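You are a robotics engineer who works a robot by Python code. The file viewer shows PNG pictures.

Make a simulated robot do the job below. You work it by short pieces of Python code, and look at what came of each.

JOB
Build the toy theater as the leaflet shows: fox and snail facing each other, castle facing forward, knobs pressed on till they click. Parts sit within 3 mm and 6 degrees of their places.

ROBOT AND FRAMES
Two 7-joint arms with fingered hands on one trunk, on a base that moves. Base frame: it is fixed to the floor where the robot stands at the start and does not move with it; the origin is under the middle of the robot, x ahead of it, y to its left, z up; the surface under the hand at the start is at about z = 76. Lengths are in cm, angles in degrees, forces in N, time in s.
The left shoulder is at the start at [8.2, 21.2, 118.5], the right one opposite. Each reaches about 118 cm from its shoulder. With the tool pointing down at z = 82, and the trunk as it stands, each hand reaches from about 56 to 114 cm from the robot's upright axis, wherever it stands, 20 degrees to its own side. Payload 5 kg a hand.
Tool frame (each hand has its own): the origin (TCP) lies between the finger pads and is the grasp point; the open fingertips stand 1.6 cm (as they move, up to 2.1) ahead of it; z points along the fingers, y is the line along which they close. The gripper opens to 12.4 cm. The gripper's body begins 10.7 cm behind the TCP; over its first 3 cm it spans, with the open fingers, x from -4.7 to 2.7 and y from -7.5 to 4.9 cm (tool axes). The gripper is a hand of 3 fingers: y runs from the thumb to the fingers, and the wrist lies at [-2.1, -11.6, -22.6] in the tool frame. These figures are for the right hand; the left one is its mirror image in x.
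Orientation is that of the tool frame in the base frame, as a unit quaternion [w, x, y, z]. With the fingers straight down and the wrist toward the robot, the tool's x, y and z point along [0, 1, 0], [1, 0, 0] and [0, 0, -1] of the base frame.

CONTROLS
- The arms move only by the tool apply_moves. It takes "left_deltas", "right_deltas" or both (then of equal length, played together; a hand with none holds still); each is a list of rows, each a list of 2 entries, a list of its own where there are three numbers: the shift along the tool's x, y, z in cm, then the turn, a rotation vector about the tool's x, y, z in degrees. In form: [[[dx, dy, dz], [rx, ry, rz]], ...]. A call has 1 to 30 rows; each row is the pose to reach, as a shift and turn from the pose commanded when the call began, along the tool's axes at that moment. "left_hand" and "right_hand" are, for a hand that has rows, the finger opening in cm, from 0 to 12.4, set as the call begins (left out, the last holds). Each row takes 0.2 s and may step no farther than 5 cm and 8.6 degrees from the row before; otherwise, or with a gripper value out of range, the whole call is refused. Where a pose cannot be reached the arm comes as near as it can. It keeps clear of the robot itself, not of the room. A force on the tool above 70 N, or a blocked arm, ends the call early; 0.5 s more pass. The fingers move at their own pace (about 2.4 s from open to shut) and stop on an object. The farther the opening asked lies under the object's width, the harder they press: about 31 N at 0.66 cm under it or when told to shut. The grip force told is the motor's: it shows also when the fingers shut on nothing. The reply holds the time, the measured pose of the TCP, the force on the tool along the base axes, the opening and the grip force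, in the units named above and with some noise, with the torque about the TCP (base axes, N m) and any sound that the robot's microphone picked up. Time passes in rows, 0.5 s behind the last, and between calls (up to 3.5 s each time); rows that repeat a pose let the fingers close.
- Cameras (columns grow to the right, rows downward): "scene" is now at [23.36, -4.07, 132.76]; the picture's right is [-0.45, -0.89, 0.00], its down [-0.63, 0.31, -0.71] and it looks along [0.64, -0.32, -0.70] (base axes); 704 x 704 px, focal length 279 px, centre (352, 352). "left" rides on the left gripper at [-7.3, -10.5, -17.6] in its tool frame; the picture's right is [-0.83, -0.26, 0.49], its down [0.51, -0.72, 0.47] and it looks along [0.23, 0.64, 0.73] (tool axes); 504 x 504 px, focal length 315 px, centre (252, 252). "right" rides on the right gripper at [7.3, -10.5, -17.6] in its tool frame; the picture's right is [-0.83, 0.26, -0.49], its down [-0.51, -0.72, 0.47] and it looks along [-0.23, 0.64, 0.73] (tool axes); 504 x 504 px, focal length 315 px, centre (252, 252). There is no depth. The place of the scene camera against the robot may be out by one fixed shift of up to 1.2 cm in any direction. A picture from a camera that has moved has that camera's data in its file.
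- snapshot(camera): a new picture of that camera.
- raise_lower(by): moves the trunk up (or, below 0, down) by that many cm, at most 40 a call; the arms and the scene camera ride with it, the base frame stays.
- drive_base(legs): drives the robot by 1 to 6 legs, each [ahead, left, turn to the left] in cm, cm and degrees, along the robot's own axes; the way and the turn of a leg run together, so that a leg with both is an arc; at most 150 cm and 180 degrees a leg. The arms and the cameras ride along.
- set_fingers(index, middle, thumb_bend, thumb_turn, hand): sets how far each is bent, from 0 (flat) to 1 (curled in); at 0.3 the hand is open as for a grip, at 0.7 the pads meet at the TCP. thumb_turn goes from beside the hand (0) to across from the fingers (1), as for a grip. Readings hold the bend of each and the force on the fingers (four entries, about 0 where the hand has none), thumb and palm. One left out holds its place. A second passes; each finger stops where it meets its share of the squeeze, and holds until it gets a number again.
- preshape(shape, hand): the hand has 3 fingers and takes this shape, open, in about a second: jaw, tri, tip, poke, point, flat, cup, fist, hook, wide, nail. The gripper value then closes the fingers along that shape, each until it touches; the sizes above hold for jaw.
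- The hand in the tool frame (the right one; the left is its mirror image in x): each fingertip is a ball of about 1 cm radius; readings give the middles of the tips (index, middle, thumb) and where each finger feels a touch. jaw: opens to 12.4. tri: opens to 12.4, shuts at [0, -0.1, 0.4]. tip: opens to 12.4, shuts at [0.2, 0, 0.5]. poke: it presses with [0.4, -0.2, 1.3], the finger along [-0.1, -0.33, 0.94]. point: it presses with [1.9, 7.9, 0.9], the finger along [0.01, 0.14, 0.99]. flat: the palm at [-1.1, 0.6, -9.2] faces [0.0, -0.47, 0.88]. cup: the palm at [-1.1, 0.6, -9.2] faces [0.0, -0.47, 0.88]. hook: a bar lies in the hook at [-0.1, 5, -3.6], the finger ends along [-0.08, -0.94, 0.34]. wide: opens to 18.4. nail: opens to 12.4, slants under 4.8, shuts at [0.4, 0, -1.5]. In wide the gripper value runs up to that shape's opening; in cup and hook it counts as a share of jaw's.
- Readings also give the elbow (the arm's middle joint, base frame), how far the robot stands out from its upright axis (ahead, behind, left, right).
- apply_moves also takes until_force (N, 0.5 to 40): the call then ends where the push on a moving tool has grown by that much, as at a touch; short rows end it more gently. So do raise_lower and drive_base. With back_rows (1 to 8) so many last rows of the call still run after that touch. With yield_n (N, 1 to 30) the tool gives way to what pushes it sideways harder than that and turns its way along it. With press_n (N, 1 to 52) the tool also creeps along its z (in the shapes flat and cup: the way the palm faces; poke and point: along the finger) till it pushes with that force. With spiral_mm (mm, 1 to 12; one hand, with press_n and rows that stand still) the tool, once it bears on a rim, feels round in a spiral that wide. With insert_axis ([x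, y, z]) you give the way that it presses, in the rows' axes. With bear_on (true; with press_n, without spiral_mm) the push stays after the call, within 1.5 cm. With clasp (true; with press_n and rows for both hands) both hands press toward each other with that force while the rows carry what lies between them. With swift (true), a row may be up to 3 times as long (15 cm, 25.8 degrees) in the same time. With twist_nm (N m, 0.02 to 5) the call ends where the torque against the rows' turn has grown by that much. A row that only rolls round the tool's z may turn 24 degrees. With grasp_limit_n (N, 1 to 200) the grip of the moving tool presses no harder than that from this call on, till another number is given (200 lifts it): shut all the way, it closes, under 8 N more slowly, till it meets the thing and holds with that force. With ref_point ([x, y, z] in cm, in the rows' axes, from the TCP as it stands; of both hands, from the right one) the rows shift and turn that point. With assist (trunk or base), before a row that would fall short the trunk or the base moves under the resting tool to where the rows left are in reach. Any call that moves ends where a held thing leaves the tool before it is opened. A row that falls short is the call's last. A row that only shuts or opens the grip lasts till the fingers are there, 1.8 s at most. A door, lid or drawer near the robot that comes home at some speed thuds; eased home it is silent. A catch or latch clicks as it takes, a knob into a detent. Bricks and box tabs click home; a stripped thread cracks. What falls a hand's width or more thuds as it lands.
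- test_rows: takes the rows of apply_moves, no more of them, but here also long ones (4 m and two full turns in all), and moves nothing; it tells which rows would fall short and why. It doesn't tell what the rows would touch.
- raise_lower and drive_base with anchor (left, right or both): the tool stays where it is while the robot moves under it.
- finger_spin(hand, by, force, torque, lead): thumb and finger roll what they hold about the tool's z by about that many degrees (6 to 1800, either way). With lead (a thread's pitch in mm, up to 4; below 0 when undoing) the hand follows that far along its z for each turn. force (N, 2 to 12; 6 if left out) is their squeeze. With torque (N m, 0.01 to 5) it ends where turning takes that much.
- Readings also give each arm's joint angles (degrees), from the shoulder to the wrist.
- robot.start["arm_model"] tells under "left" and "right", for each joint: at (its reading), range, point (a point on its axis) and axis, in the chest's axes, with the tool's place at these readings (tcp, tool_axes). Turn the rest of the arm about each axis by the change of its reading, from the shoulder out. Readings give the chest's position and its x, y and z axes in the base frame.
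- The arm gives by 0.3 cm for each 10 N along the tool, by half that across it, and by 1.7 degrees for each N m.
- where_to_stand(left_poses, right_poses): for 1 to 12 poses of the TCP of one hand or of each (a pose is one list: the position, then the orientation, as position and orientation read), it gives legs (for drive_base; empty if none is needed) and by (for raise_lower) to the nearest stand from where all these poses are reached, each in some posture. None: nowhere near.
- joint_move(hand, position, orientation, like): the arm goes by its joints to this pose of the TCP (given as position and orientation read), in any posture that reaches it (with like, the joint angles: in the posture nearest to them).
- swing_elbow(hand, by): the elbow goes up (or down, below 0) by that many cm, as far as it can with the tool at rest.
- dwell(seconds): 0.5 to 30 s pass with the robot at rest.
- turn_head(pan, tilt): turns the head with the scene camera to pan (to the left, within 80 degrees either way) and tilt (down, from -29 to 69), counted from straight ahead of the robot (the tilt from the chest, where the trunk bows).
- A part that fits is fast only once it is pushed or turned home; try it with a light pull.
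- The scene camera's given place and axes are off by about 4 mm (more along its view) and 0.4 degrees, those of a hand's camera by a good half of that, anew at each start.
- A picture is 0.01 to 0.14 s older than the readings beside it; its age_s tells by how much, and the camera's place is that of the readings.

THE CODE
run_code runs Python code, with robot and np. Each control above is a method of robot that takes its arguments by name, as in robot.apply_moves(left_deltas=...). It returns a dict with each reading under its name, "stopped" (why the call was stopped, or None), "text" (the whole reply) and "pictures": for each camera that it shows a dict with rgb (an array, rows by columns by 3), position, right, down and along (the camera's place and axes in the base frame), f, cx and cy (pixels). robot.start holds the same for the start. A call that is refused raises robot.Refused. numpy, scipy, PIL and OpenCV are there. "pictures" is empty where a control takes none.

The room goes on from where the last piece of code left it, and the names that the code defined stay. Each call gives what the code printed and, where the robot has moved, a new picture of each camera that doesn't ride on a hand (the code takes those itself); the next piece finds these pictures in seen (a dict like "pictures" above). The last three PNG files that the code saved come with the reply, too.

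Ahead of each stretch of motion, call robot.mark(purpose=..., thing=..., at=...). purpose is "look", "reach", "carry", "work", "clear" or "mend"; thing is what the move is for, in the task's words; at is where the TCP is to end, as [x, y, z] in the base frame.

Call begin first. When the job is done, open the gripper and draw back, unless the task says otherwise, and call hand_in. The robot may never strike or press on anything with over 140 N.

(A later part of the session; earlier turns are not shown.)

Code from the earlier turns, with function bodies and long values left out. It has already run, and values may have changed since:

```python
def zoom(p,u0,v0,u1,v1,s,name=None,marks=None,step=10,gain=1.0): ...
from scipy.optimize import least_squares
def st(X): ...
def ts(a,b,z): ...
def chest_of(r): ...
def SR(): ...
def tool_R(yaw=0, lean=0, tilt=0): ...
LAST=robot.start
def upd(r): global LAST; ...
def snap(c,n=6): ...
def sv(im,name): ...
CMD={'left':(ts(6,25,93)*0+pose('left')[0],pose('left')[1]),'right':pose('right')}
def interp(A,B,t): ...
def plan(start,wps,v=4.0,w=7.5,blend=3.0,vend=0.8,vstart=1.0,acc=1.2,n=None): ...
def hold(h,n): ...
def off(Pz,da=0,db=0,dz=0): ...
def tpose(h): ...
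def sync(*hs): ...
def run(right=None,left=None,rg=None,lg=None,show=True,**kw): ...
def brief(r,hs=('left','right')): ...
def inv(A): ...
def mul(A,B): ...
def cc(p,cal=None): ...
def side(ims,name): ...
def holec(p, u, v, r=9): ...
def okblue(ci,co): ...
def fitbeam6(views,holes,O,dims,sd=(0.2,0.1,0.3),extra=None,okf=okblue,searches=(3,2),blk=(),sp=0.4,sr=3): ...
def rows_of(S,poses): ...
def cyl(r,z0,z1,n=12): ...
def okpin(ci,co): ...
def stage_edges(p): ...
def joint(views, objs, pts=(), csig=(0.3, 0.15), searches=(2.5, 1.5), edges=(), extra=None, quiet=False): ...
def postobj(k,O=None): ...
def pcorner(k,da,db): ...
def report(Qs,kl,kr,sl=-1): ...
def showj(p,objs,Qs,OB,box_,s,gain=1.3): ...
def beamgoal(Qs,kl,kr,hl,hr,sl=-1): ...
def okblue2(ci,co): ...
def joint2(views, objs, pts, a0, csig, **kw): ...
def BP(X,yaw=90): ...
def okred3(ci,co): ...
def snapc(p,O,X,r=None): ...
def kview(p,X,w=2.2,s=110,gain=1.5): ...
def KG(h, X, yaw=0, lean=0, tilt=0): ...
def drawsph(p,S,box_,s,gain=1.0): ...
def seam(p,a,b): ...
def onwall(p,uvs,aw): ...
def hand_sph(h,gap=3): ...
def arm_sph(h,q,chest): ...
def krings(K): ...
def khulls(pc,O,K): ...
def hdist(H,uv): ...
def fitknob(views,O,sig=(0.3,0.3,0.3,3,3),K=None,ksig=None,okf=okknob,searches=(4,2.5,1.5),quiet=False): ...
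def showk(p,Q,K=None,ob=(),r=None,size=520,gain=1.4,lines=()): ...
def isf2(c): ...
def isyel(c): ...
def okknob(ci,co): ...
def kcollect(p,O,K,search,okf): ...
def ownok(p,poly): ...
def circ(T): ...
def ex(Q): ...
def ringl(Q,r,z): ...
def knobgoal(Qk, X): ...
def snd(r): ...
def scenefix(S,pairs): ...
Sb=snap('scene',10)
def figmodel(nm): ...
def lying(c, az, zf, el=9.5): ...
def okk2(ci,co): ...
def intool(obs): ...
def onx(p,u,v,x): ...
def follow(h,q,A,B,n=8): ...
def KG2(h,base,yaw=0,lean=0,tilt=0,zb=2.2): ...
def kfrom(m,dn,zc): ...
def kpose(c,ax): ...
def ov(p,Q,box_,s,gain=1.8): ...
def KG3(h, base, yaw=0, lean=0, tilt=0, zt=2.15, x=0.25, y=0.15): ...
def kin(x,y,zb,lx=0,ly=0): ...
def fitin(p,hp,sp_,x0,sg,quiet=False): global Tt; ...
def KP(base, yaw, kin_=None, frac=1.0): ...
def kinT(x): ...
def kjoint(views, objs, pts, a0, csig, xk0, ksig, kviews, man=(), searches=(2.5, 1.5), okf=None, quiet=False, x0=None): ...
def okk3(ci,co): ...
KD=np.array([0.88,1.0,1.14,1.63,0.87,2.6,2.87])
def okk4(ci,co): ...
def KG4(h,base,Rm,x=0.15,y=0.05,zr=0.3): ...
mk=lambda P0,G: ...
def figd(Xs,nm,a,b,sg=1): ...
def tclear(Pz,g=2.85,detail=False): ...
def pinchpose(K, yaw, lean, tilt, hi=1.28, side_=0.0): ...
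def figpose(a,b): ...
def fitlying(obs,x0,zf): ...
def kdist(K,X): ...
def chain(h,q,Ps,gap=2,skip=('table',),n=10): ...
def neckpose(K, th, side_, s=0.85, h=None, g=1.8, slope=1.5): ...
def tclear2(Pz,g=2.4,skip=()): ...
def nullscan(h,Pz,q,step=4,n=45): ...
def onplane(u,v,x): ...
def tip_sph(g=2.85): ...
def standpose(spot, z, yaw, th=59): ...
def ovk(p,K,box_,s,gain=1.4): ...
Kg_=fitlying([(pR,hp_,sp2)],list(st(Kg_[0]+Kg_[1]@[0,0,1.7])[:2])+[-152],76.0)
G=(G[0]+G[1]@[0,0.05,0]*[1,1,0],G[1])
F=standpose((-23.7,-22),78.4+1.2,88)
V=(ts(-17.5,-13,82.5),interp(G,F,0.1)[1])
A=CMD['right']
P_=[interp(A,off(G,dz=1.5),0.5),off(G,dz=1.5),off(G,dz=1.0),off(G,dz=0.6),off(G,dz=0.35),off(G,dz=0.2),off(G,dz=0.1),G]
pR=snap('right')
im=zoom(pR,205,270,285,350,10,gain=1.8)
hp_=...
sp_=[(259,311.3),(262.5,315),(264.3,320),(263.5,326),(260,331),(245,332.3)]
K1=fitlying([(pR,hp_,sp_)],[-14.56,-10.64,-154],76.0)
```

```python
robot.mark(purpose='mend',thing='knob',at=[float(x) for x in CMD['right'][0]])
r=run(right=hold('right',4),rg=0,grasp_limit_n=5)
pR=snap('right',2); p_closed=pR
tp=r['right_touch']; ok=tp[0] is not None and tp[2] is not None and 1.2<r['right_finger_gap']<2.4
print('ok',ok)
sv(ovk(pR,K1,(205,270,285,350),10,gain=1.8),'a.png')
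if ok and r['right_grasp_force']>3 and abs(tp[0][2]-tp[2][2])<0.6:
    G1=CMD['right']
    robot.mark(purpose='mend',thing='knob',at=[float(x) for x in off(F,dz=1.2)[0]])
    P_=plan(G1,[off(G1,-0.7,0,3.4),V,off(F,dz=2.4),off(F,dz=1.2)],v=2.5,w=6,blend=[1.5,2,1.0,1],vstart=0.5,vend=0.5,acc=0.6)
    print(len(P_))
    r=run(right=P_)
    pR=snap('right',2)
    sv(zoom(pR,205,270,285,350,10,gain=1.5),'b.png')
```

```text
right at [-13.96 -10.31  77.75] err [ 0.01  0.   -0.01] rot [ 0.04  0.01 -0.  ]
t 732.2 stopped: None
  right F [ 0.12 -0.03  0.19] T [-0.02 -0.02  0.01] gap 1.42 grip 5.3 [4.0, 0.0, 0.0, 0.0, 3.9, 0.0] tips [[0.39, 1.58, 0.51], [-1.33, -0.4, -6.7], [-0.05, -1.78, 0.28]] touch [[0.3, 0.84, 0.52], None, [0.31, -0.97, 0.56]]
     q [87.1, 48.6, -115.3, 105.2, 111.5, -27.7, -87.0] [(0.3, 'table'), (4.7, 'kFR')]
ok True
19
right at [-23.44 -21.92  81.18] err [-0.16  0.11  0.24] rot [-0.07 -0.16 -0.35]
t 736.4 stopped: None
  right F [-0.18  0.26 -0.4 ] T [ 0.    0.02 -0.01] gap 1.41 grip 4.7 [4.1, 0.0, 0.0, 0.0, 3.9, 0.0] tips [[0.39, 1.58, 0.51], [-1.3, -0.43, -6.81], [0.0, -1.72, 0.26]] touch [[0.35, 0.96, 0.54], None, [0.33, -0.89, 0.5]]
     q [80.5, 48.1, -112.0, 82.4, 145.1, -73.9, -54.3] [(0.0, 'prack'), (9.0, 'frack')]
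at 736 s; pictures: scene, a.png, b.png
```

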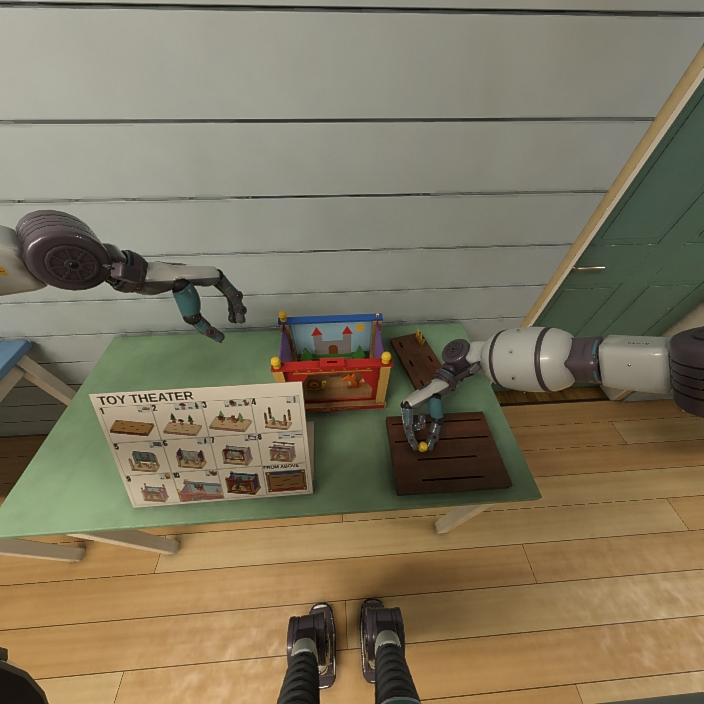

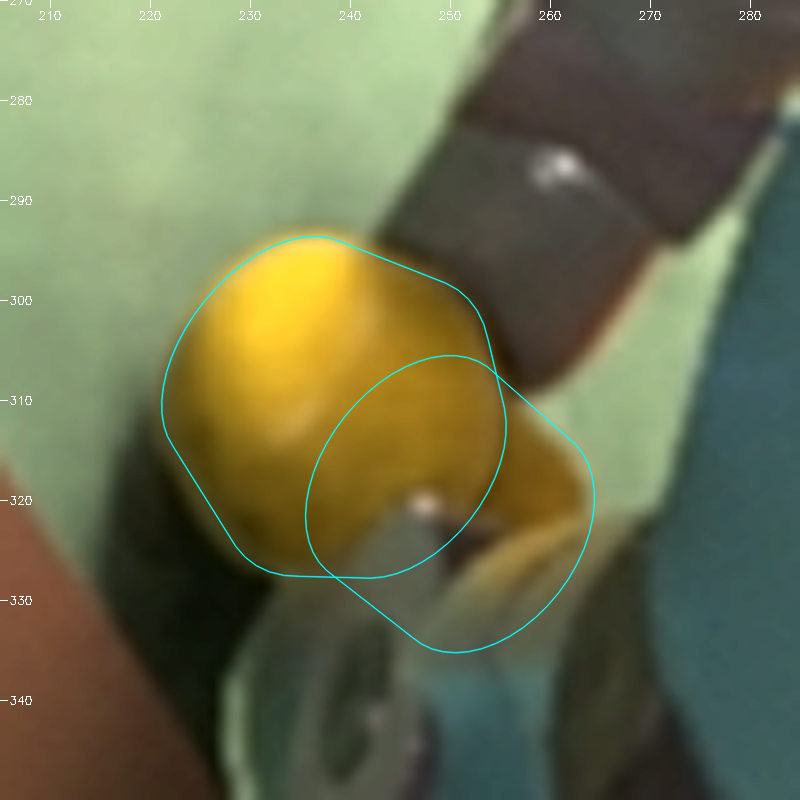

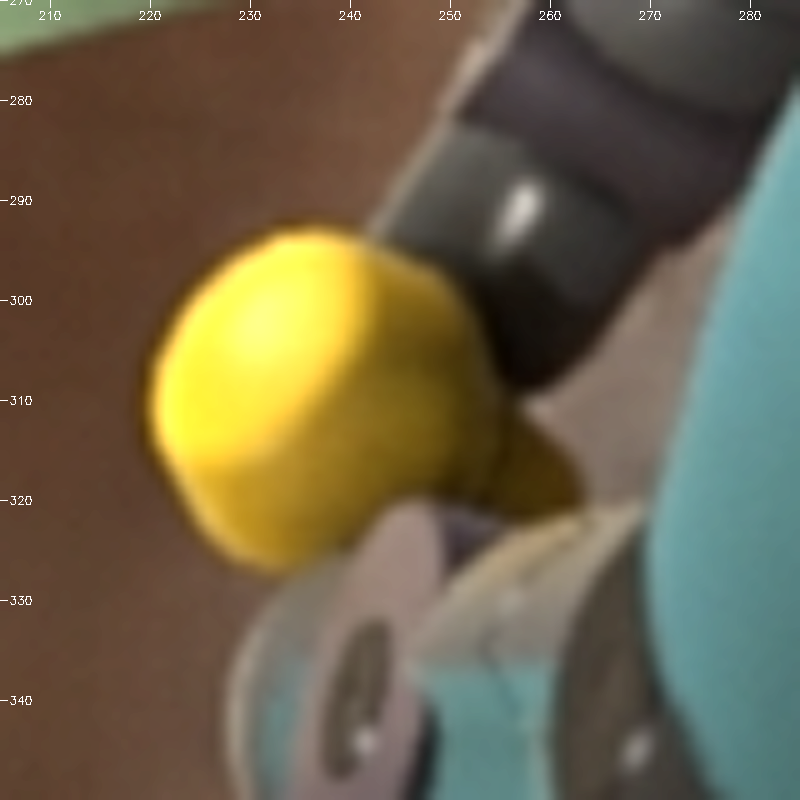

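```python
K_in=mul(inv(G1),K1); Kn=mul(tpose('right'),K_in); print(st(Kn[0]),SR().T@Kn[1][:,2],tclear2(tpose('right'),1.7))
A=CMD['right']
robot.mark(purpose='mend',thing='knob',at=[float(x) for x in off(A,dz=-1.7)[0]])
P_=[off(A,0.05,0,-z) for z in (0.4,0.8,1.1,1.3,1.45,1.6,1.72,1.84,1.96,2.08)]
r=run(right=P_,until_force=1.5)
pR=snap('right',2)
Kn=mul(tpose('right'),K_in); print(st(Kn[0]),SR().T@Kn[1][:,2],tclear2(tpose('right'),1.7))
sv(ovk(pR,Kn,(205,270,285,350),10,gain=1.5),'b.png')
```

```text
[-24.07 -21.94  80.19] [-0.13  0.    0.99] [(1.58, 'middle', 'prack'), (1.59, 'thumb', 'prack'), (1.62, 'index', 'prack')]
right at [-23.32 -21.88  79.88] err [0.07 0.04 0.78] rot [-0.17 -0.06  0.03]
t 738.0 stopped: stopped in row 5 (right hand): the force on the tool changed by as much as was asked; the commanded pose now lies on the row's line, as far along as the tool got
  * stopped in row 5 (right hand) the force on the tool changed by as much as was asked; the commanded pose now lies on the row's line, as far along as the tool got
  right F [-0.59  0.24  3.4 ] T [-0.02  0.06 -0.02] gap 1.41 grip 3.8 [3.4, 0.0, 0.1, 0.1, 5.1, 0.0] tips [[0.15, 1.63, 0.49], [-1.29, -0.36, -6.68], [0.01, -1.9, 0.34]] touch [[0.28, 0.88, 0.55], None, [-0.2, -1.35, 0.92]]
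     q [79.2, 47.4, -111.5, 80.8, 144.8, -74.0, -54.9] [(-1.2, 'prack'), (7.8, 'frack')]
[-23.95 -21.9   78.89] [-0.13  0.    0.99] [(0.28, 'middle', 'prack'), (0.29, 'thumb', 'prack'), (0.31, 'index', 'prack')]
at 738 s; pictures: scene, b.png
```

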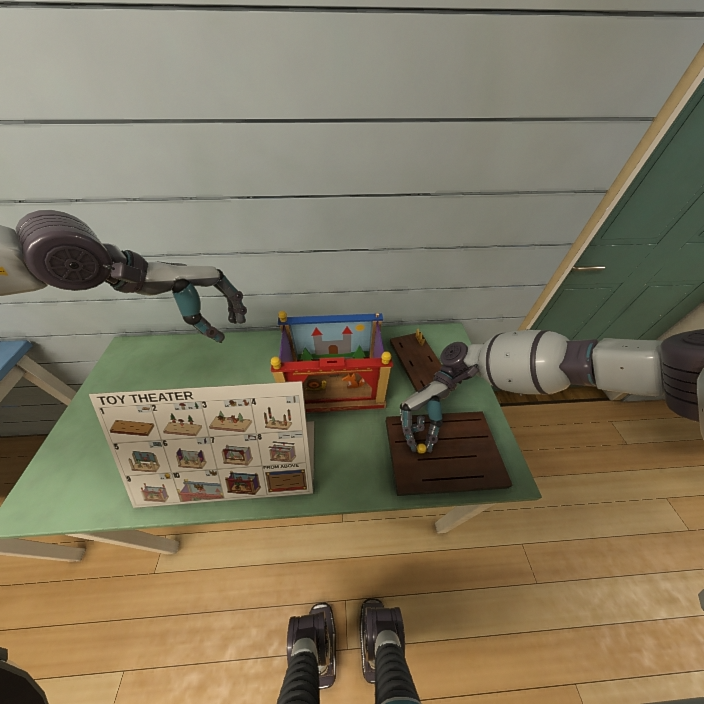

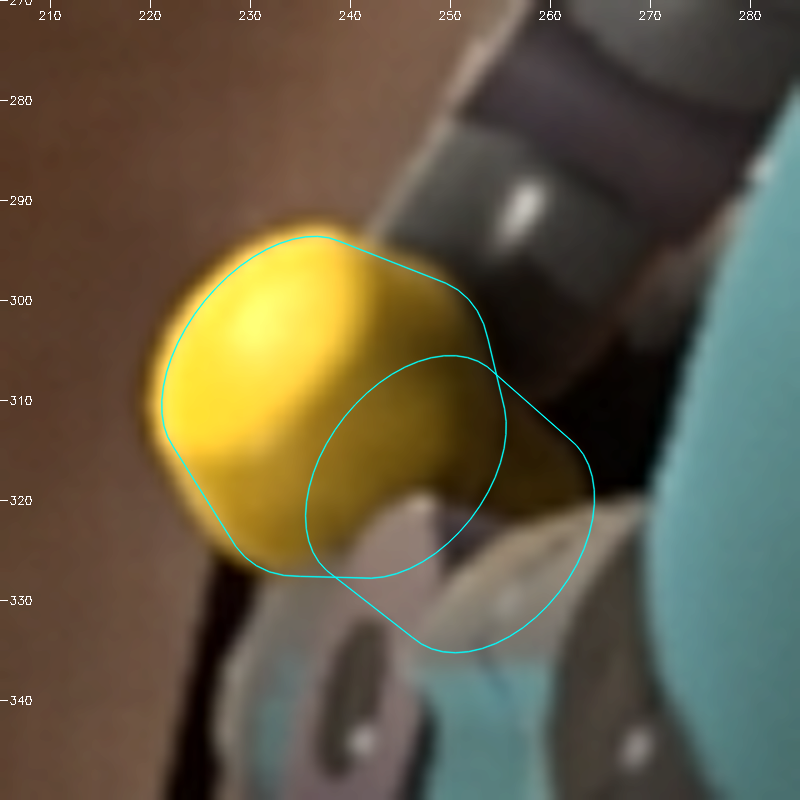

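```python
A=CMD['right']
robot.mark(purpose='mend',thing='knob',at=[float(x) for x in A[0]])
r=run(right=[off(A,dz=0.03)]*3,rg=4.0)
pR=snap('right',4); pS=snap('scene')
Kn=mul(tpose('right'),K_in)
Ku=(ts(-23.9,-21.9,78.55),SR())
side([ovk(pR,Ku,(195,260,295,360),8,gain=1.5),zoom(pS,395,415,455,475,12,gain=1.4)],'b.png')
```

```text
right at [-23.19 -21.82  80.16] err [0.13 0.06 0.25] rot [ 0.58  0.06 -0.03]
t 740.2 stopped: None
  right F [ 0.03 -1.13  6.69] T [ 0.23  0.   -0.01] gap 4.14 grip 0.1 [7.3, 0.1, 0.1, 0.0, 0.0, 0.0] tips [[0.06, 3.23, 0.51], [-1.26, -0.47, -5.74], [0.01, -3.04, 0.33]] touch [[-0.72, 3.33, 1.58], None, None]
     q [79.1, 47.4, -111.2, 80.7, 145.1, -74.4, -55.3] [(-1.1, 'prack'), (7.8, 'frack')]
at 740 s; pictures: scene, b.png
```

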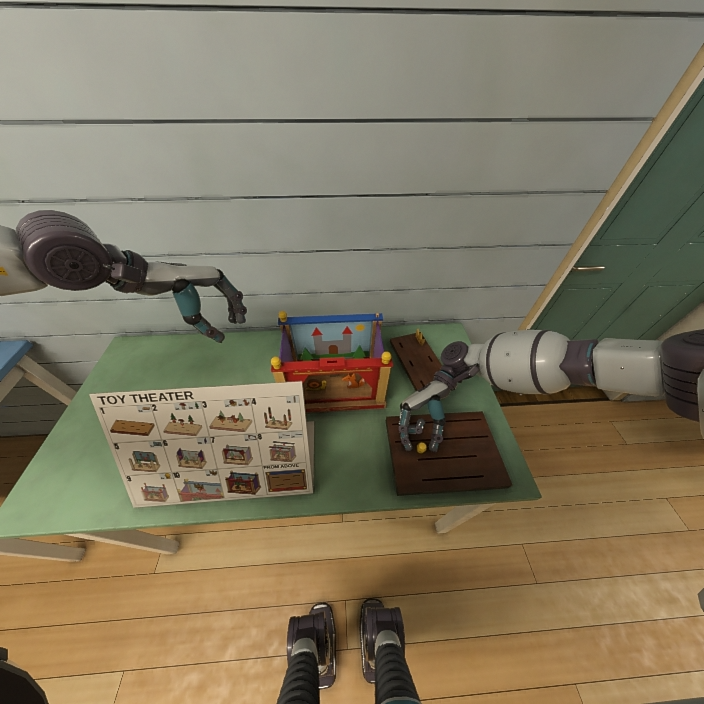

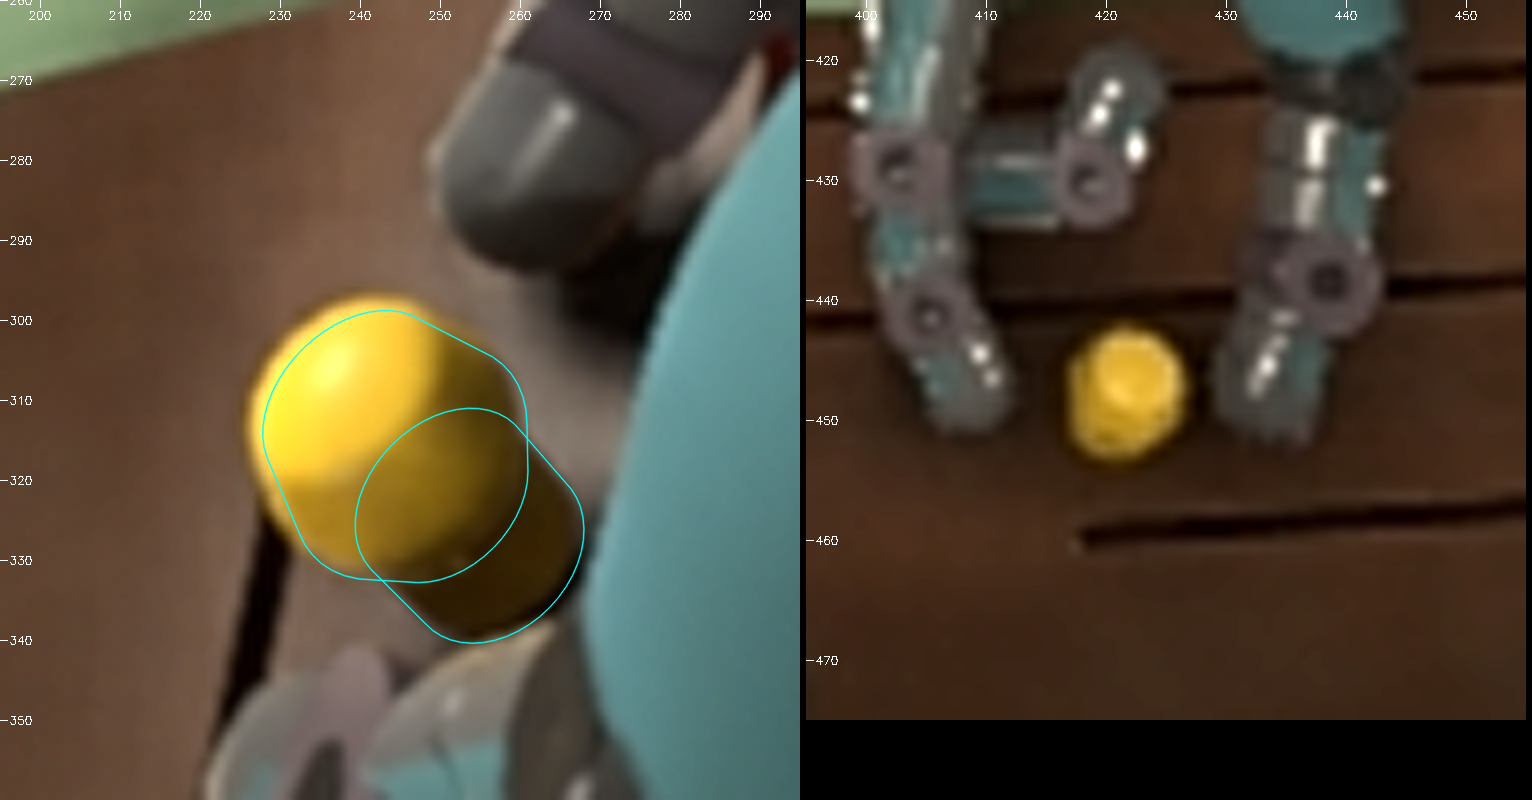

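```python
hp_=[(226,313),(227.5,306),(231.5,300.5),(237,297.3),(243,296.5),(249,298.5),(256,303.5),(259.7,309),(227.5,320),(232,329)]
sp_=[(265,319),(267.6,324),(267,331),(259,338.7),(253,339.5),(247.5,337),(243,333.5)]
def fitstand(obs,x0,zf):
    def res(x):
        r=[]
        for p,hp_,sp2 in obs:
            Hs=khulls(cc(p),(ts(x[0],x[1],zf),SR()),KD); r+=[hdist(Hs[1],np.array(hp_,float))/0.5]+([hdist(Hs[0],np.array(sp2,float))/0.5] if len(sp2) else [])
        return np.concatenate(r)
    h=np.array([0.02,0.02]); jac=lambda x: np.stack([(res(x+h[i]*np.eye(2)[i])-res(x-h[i]*np.eye(2)[i]))/(2*h[i]) for i in range(2)],1)
    so=least_squares(res,np.array(x0,float),jac=jac); print(zf,so.x,round(0.5*so.fun.std(),2)); return (ts(so.x[0],so.x[1],zf),SR())
for zf in (78.4,78.55,78.7): Ku=fitstand([(pR,hp_,sp_)],[-23.9,-21.9],zf)
Ku=fitstand([(pR,hp_,sp_)],[-23.9,-21.9],78.55); p_rel=pR
ch=chest_of(LAST); A=CMD['right']; q0=np.array(LAST['right_joint angles'],float)
for yaw in (55,65,75):
    Gk=KG4('right',Ku[0],tool_R(yaw),zr=0.25)
    H_=off(Gk,dz=5)
    Pin=KP(ts(8.17,-13.18,98.4),yaw,kinT([-0.3,0.05,1.2,0,0]))
    mid=(ts(-12,-24,101),Pin[1])
    print(yaw,chain('right',q0,[A,off(A,0,0,2.5),H_,Gk,off(Gk,dz=4),mid,off(Pin,0,-2.4,3.4),Pin],skip=('table','prack')))
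```

```text
78.4 [-24.13 -21.66] 0.51
78.55 [-24.02 -21.77] 0.49
78.7 [-23.92 -21.87] 0.47
78.55 [-24.02 -21.77] 0.49
55 ([[81, 49, -111, 84, 145, -75, -53], [91, 73, -120, 131, 41, -27, 24], [84, 70, -118, 127, 33, -24, 29], [90, 73, -120, 130, 39, -27, 25], [114, 72, -118, 125, 84, -36, -3], [110, 48, -112, 97, 101, -37, -12], [108, 45, -113, 96, 97, -33, -9]], 24, np.float64(0.01), 13, (0.5, 'pBR'))
65 ([[81, 49, -111, 84, 145, -75, -53], [94, 72, -122, 129, 59, -25, 1], [88, 69, -121, 124, 53, -21, 4], [93, 72, -122, 128, 58, -24, 1], [112, 71, -116, 122, 97, -38, -22], [108, 47, -109, 93, 111, -41, -30], [106, 45, -110, 92, 109, -37, -29]], 21, np.float64(0.01), 15, (0.6, 'pBR'))
75 ([[81, 49, -111, 84, 145, -75, -53], [94, 71, -121, 127, 78, -26, -24], [90, 68, -122, 122, 75, -21, -23], [93, 71, -121, 126, 77, -25, -24], [108, 70, -111, 119, 106, -43, -38], [105, 46, -105, 89, 118, -47, -45], [103, 44, -106, 89, 116, -44, -44]], 21, np.float64(0.01), 17, (0.6, 'pBR'))
at 740 s; pictures: none, as the robot has not moved
```

```python
Gk=KG4('right',Ku[0],tool_R(65),zr=0.25); H_=off(Gk,dz=4.4)
A=CMD['right']
robot.mark(purpose='reach',thing='knob',at=[float(x) for x in Gk[0]])
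P_=plan(A,[off(A,0,0,3.0),H_],v=3.5,w=7.5,blend=1.5,vstart=0.8,vend=0.8)
print(len(P_),min(tclear2(p,3.1)[0] for p in P_[2:]))
r=run(right=P_)
r=upd(robot.preshape(shape='jaw',hand='right')); brief(r,('right',))
pR=snap('right',4)
sv(ovk(pR,Ku,(150,240,330,420),5,gain=1.3),'b.png')
```

```text
12 (3.67, 'index', 'prack')
right at [-24.24 -21.81  84.55] err [-0.06 -0.06 -0.35] rot [-0.57 -0.23 -0.1 ]
t 743.0 stopped: None
  right F [-1.38  0.43 -0.7 ] T [ 0.03 -0.01  0.01] gap 3.82 grip 0.1 [0.1, 0.0, 0.0, 0.0, 0.0, 0.0] tips [[0.06, 3.02, 0.62], [-1.26, -0.47, -5.74], [0.01, -3.04, 0.33]] touch None
     q [90.8, 72.6, -119.1, 128.8, 56.9, -25.3, 1.5] [(4.5, 'prack'), (22.7, 'kFR')]
t 743.9 stopped: None
  right F [ 0.32 -0.74  1.  ] T [ 0.01 -0.02 -0.01] gap 11.64 grip 0.0 [0.0, 0.0, 0.0, 0.1, 0.0, 0.0] tips [[0.88, 7.08, 0.37], [-1.63, 6.77, 0.51], [-0.02, -7.22, 0.24]] touch None
     q [90.9, 72.6, -119.1, 128.7, 57.1, -25.2, 1.3] [(4.6, 'prack'), (22.7, 'kFR')]
at 744 s; pictures: scene, b.png
```

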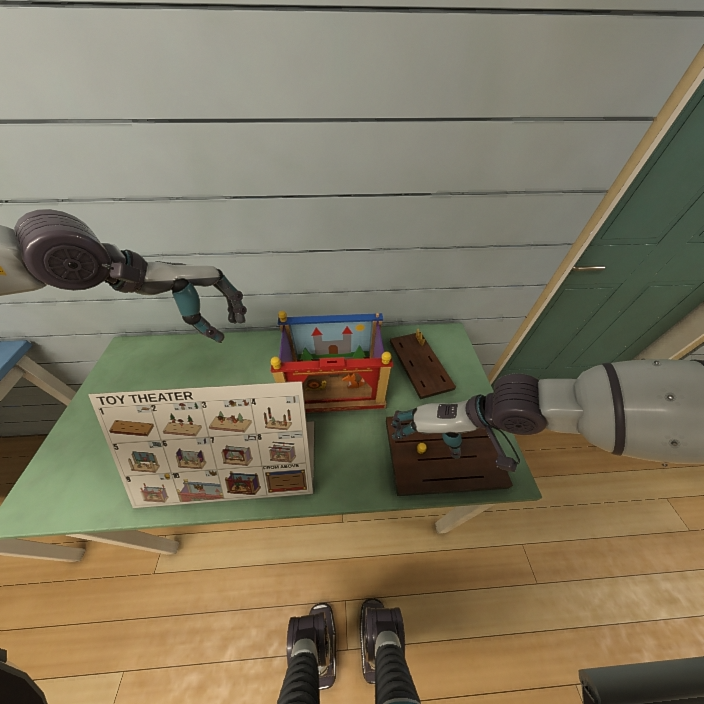

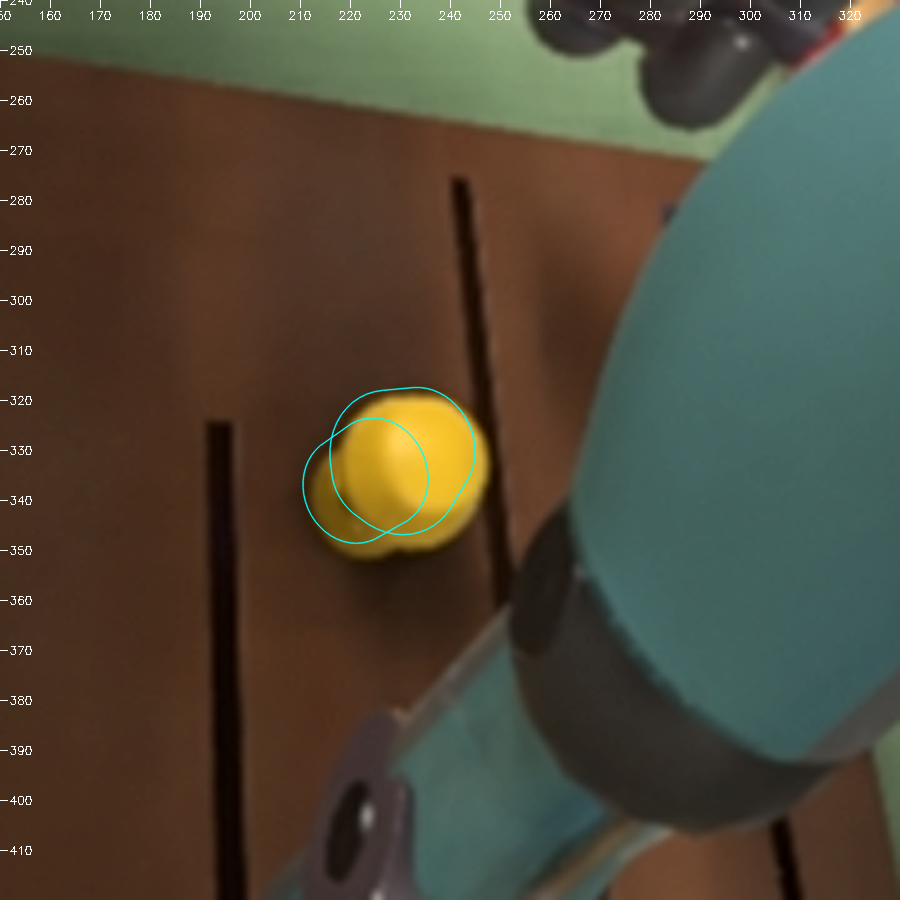

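```python
sync('right') if False else None
hp2=[(233,318.8),(240,320.3),(245.5,325),(247.7,332.5),(245.5,341),(240,347.5),(233,350),(226,320),(220.5,324.5)]
sp2=[(214.5,332.5),(212.2,339),(213.5,346),(218,350.3),(223.5,351.6)]
for zf in (78.4,78.55,78.7,78.85): Kx=fitstand([(pR,hp2,sp2)],[-23.9,-21.9],zf)
Q_,_,ob=fitknob([pR],fitstand([(pR,hp2,sp2)],[-23.9,-21.9],78.6),sig=(0.3,0.3,0.02,0.1,0.1),okf=okk3)
sv(showk(pR,Q_,ob=ob),'b.png'); p_top=pR
print(st(CMD['right'][0]),st(tpose('right')[0]))
```

```text
78.4 [-23.78 -21.91] 0.28
78.55 [-23.86 -21.95] 0.27
78.7 [-23.93 -21.99] 0.27
78.85 [-24.01 -22.04] 0.27
78.6 [-23.88 -21.97] 0.27
knob n [[3, 13]] rms 0.54 base [-23.78 -22.01  78.6 ] ridge [-23.78 -22.01  80.3 ] lean(a,b) [-0.  0.] sd [0.02 0.02 0.02 0.1  0.1 ] 
[-24.24 -21.81  84.55] [-24.22 -21.83  84.54]
at 744 s; pictures: b.png
```

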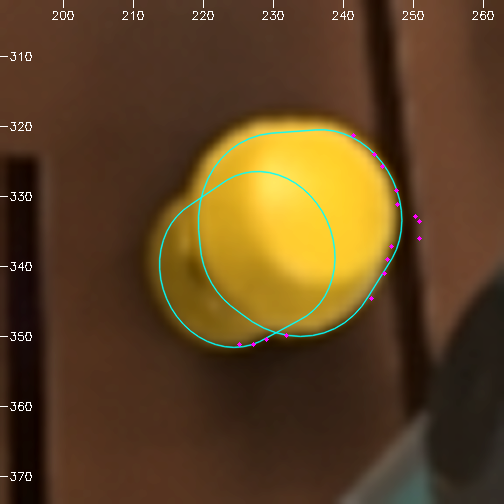

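```python
Ku=(ts(-23.88,-21.97,78.6),SR())
Gk=KG4('right',Ku[0],tool_R(65),zr=0.25)
A=CMD['right']
robot.mark(purpose='reach',thing='knob',at=[float(x) for x in Gk[0]])
P_=plan(A,[off(Gk,dz=2.2),off(Gk,dz=0.9)],v=0.55,vstart=0.4,vend=0.3,blend=0.8)
r=run(right=P_,rg=3.6,grasp_limit_n=5)
pR=snap('right',4)
sv(ovk(pR,Ku,(200,260,300,360),8,gain=1.3),'b.png')
print(mul(inv(tpose('right')),Ku)[0])
```

```text
right at [-24.01 -22.11  81.35] err [ 0.03 -0.16 -0.1 ] rot [-0.07  0.27 -0.07]
t 745.9 stopped: None
  right F [-0.8  0.6  0.6] T [ 0.02  0.02 -0.03] gap 3.67 grip 1.0 [0.0, 0.0, 0.0, 0.0, 0.1, 0.1] tips [[0.88, 2.76, 0.5], [-1.58, 2.8, 0.43], [-0.04, -3.0, 0.38]] touch None
     q [87.8, 70.7, -119.3, 125.3, 56.1, -22.2, 1.1] [(1.4, 'prack'), (21.6, 'prack')]
[-0.07  0.19  2.75]
at 746 s; pictures: scene, b.png
```

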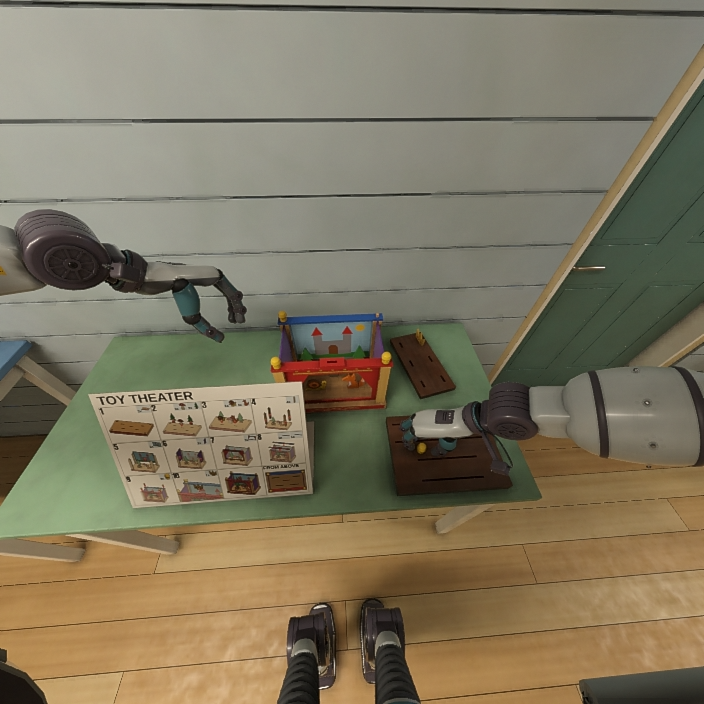

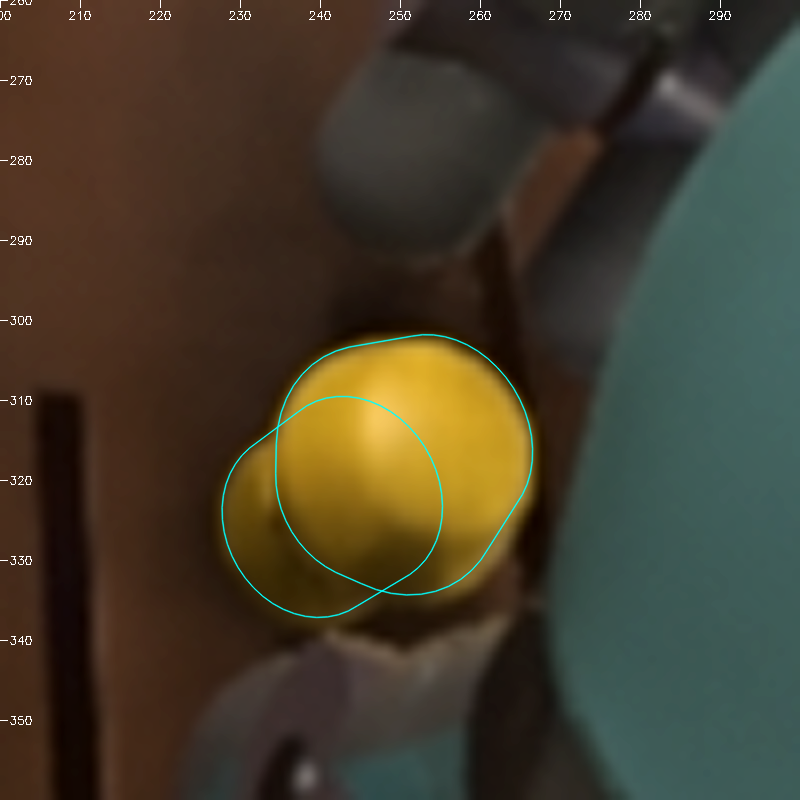

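```python
A=CMD['right']; Gk2=off(Gk,0.0,-0.03,0)
r=run(right=[interp(A,Gk2,t) for t in (0.35,0.65,0.87,1.0)],until_force=2.0)
print(mul(inv(tpose('right')),Ku)[0])
if not r['stopped'] and r['right_touch'] is None:
    r=run(right=hold('right',5),rg=0,grasp_limit_n=5)
    if r['right_touch'] and all(t is not None for t in r['right_touch']): print(circ(r['right_touch']))
pR=snap('right',4)
sv(ovk(pR,Ku,(210,255,300,345),9,gain=1.5),'b.png')
```

```text
right at [-24.04 -21.99  80.79] err [-0.01 -0.01  0.24] rot [ 0.36 -0.12  0.27]
t 747.0 stopped: None
  right F [-0.16 -0.15  0.4 ] T [ 0.03 -0.   -0.01] gap 3.48 grip 0.1 [0.0, 0.0, 0.0, 0.0, 0.0, 0.0] tips [[0.82, 2.83, 0.54], [-1.58, 2.8, 0.43], [0.07, -2.98, 0.42]] touch None
     q [86.9, 70.4, -119.2, 124.6, 55.2, -20.9, 0.9] [(0.7, 'prack'), (20.8, 'prack')]
[-0.14  0.07  2.19]
Traceback (most recent call last):
  File "code383", line 5, in <module>
    if not r['stopped'] and r['right_touch'] is None:
                            ~^^^^^^^^^^^^^^^
KeyError: 'right_touch'
at 747 s; pictures: scene
```

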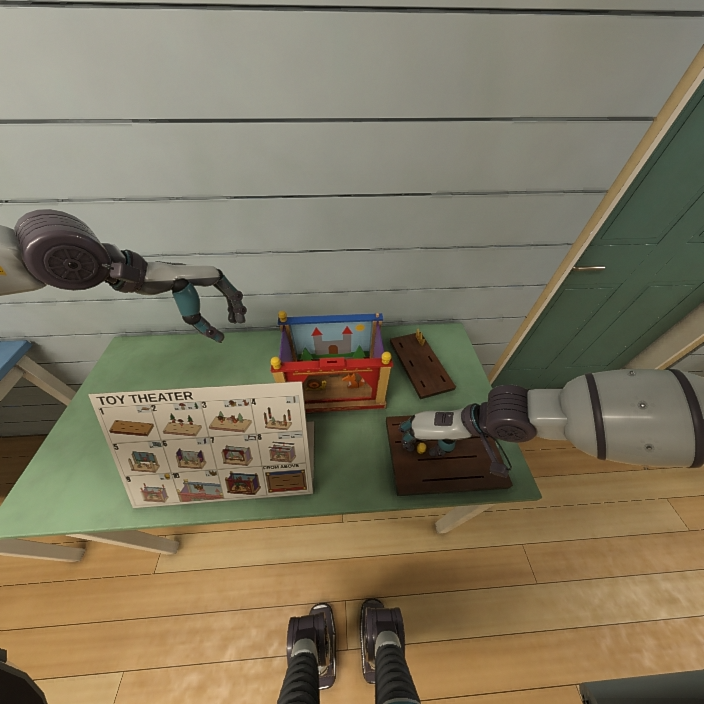

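```python
A=CMD['right']; Gk2=off(A,0,0,-0.25)
r=run(right=[interp(A,Gk2,t) for t in (0.6,1.0)],until_force=2.0)
print(mul(inv(tpose('right')),Ku)[0])
if not r['stopped'] and r.get('right_touch') is None and mul(inv(tpose('right')),Ku)[0][2]<2.1:
    r=run(right=hold('right',5),rg=0,grasp_limit_n=5)
    tp=r.get('right_touch')
    if tp and all(t is not None for t in tp): print(circ(tp))
pR=snap('right',4)
sv(ovk(pR,Ku,(210,255,300,345),9,gain=1.5),'b.png')
```

```text
right at [-24.04 -21.83  80.59] err [0.01 0.15 0.04] rot [ 0.1  -0.05  0.1 ]
t 747.7 stopped: None
  right F [-0.73 -0.   -0.6 ] T [0.02 0.01 0.  ] gap 3.48 grip 0.0 [0.0, 0.0, 0.0, 0.0, 0.0, 0.0] tips [[0.82, 2.83, 0.54], [-1.58, 2.8, 0.43], [0.07, -2.98, 0.42]] touch None
     q [86.6, 70.2, -119.2, 124.4, 55.0, -20.7, 1.0] [(0.4, 'prack'), (20.5, 'prack')]
[-0.2  -0.07  1.98]
right at [-24.04 -21.84  80.59] err [-0.01 -0.    0.  ] rot [ 0.01 -0.01 -0.  ]
t 749.6 stopped: None
  right F [-0.09  0.04  0.01] T [-0.02 -0.03 -0.03] gap 0.71 grip 4.5 [0.8, 3.1, 0.0, 0.1, 3.2, 0.0] tips [[0.93, 0.42, 0.27], [-1.66, 1.53, 0.5], [0.09, -1.56, 0.37]] touch [[0.17, 0.22, 0.3], [-1.18, 0.92, 0.29], [-0.39, -0.78, 0.26]]
     q [86.6, 70.2, -119.2, 124.4, 55.0, -20.7, 1.0] [(0.5, 'prack'), (20.6, 'prack')]
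(array([-0.76,  0.08]), np.float64(0.9377808333229135))
at 750 s; pictures: scene, b.png
```

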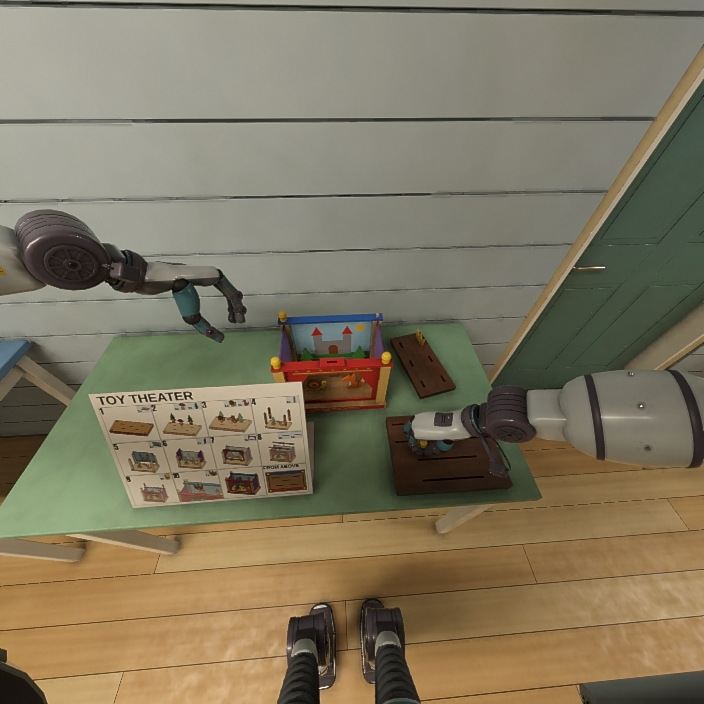

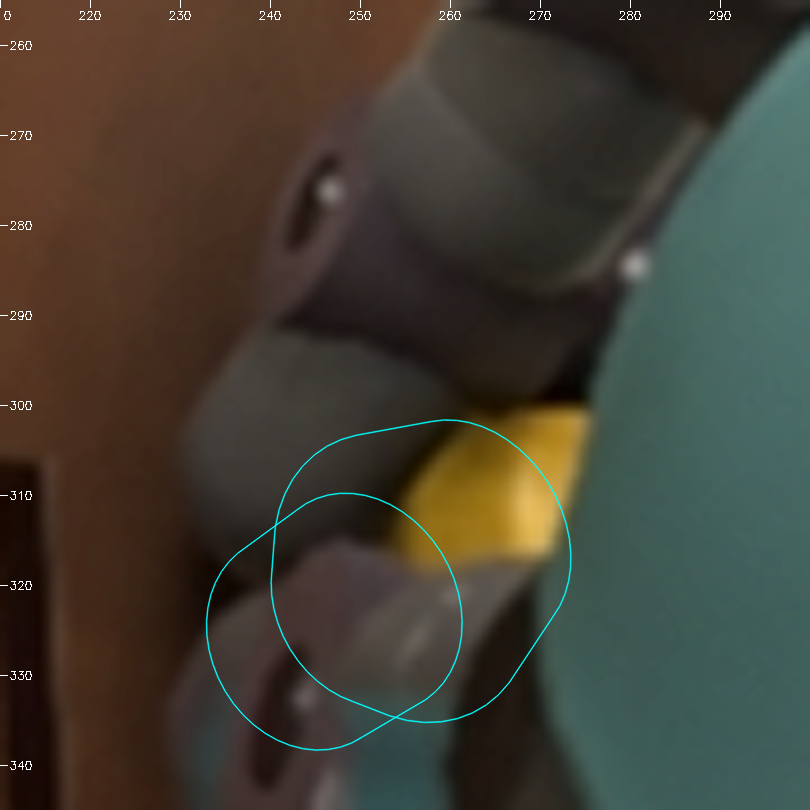

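```python
for i in range(2):
    r=upd(robot.dwell(seconds=1.0)); print(r['t'],r['right_finger forces'],r['right_fingertips'],r.get('right_touch'),r['right_bend'])
    tp=r.get('right_touch')
    if tp and all(t is not None for t in tp): print(circ(tp))
pR=snap('right',6); pS=snap('scene')
side([zoom(pR,225,275,295,345,11,gain=1.7),zoom(pS,400,425,445,470,17,gain=1.6)],'b.png')
```

```text
750.6 [0.3, 3.6, 0.0, 0.0, 3.4, 0.1] [[0.98, 0.45, 0.42], [-1.66, 1.53, 0.5], [0.09, -1.56, 0.37]] [[0.09, 0.48, 0.22], [-1.28, 0.91, 0.34], [-0.42, -0.64, 0.26]] [0.71, 0.67, 0.67, 1.0]
(array([-0.75,  0.19]), np.float64(0.8930640558742688))
751.6 [0.3, 3.5, 0.0, 0.1, 3.5, 0.0] [[0.93, 0.45, 0.2], [-1.66, 1.53, 0.5], [0.09, -1.56, 0.37]] [[0.05, 0.32, 0.25], [-1.25, 0.83, 0.31], [-0.37, -0.72, 0.31]] [0.71, 0.67, 0.67, 1.0]
(array([-0.8 ,  0.06]), np.float64(0.8912372270819173))
at 752 s; pictures: scene, b.png
```

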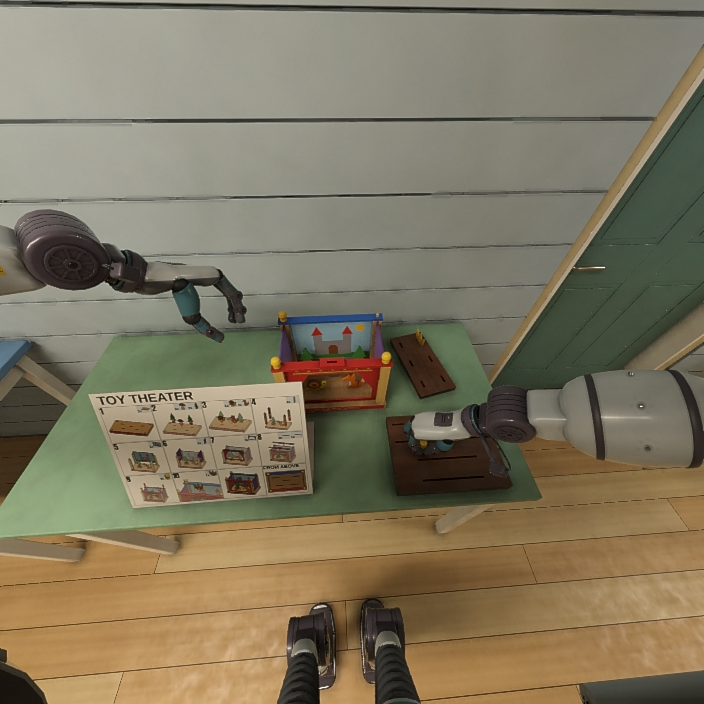

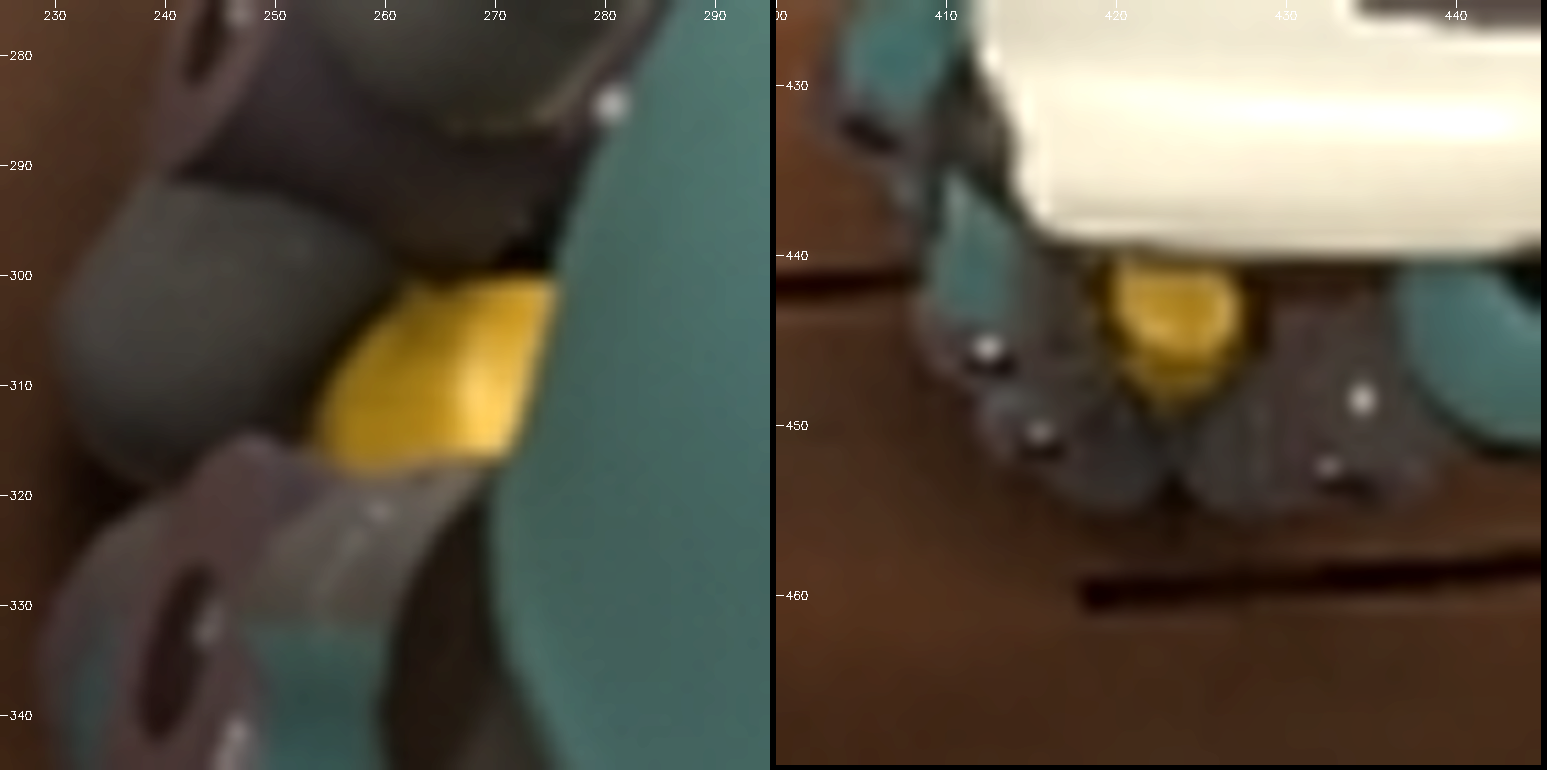

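```python
TT_l=[]
for i in range(4):
    r=upd(robot.dwell(seconds=0.8)); print(r['t'],r['right_finger forces'],r['right_fingertips'],r.get('right_touch'))
    tp=r.get('right_touch')
    if tp and all(t is not None for t in tp): TT_l.append(tp)
if TT_l: print(np.mean(TT_l,0),circ(np.mean(TT_l,0)))
pR2=snap('right',6)
hp_=[(253.6,314),(255,309.5),(257.5,305.3),(261,302)]
for x0 in ([-0.78,0.1,1.2,0,0],):
    xk=fitin(pR2,hp_,[],np.array(x0,float),np.array([0.05,0.05,0.15,8,8]))
Kc=kin(*xk); K0=kin(-0.78,0.1,1.2)
side([ovk(pR2,Kc,(235,275,305,345),10,gain=1.7),ovk(pR2,K0,(235,275,305,345),10,gain=1.7)],'a.png')
pS['adj']=Sb['adj']
side([ovk(pS,Kc,(405,425,445,465),17,gain=1.6),ovk(pS,K0,(405,425,445,465),17,gain=1.6)],'b.png')
print(np.abs(pR2['rgb'][295:322,248:278].astype(float)-pR['rgb'][295:322,248:278]).mean())
```

```text
752.4 [0.3, 3.7, 0.1, 0.0, 3.8, 0.0] [[0.93, 0.45, 0.2], [-1.47, 1.49, 0.45], [0.02, -1.54, 0.32]] [[0.09, 0.27, 0.16], [-1.29, 0.88, 0.41], [-0.42, -0.67, 0.27]]
753.2 [0.3, 3.8, 0.1, 0.0, 3.8, 0.1] [[0.93, 0.45, 0.2], [-1.47, 1.49, 0.45], [0.02, -1.54, 0.32]] [None, [-1.2, 0.93, 0.46], [-0.34, -0.73, 0.28]]
754.0 [0.2, 3.9, 0.0, 0.1, 3.8, 0.1] [[0.93, 0.45, 0.2], [-1.47, 1.49, 0.45], [0.02, -1.54, 0.32]] [None, [-1.25, 0.93, 0.4], [-0.34, -0.69, 0.27]]
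754.8 [0.2, 3.8, 0.0, 0.0, 3.9, 0.1] [[0.93, 0.45, 0.2], [-1.47, 1.49, 0.45], [0.02, -1.54, 0.32]] [None, [-1.21, 0.93, 0.46], [-0.42, -0.69, 0.31]]
[[ 0.09  0.27  0.16]
 [-1.29  0.88  0.41]
 [-0.42 -0.67  0.27]] (array([-0.79,  0.14]), np.float64(0.891651484936869))
x,y,zb,lx,ly [-0.77  0.1   1.23 -2.79 -0.85] sd [0.04 0.05 0.1  2.92 5.21] res [ 0.5  0.  -0.6  0.4  0.3  0.1  0.2 -0.3 -0.1]
3.39917695473251
at 755 s; pictures: scene, a.png, b.png
```

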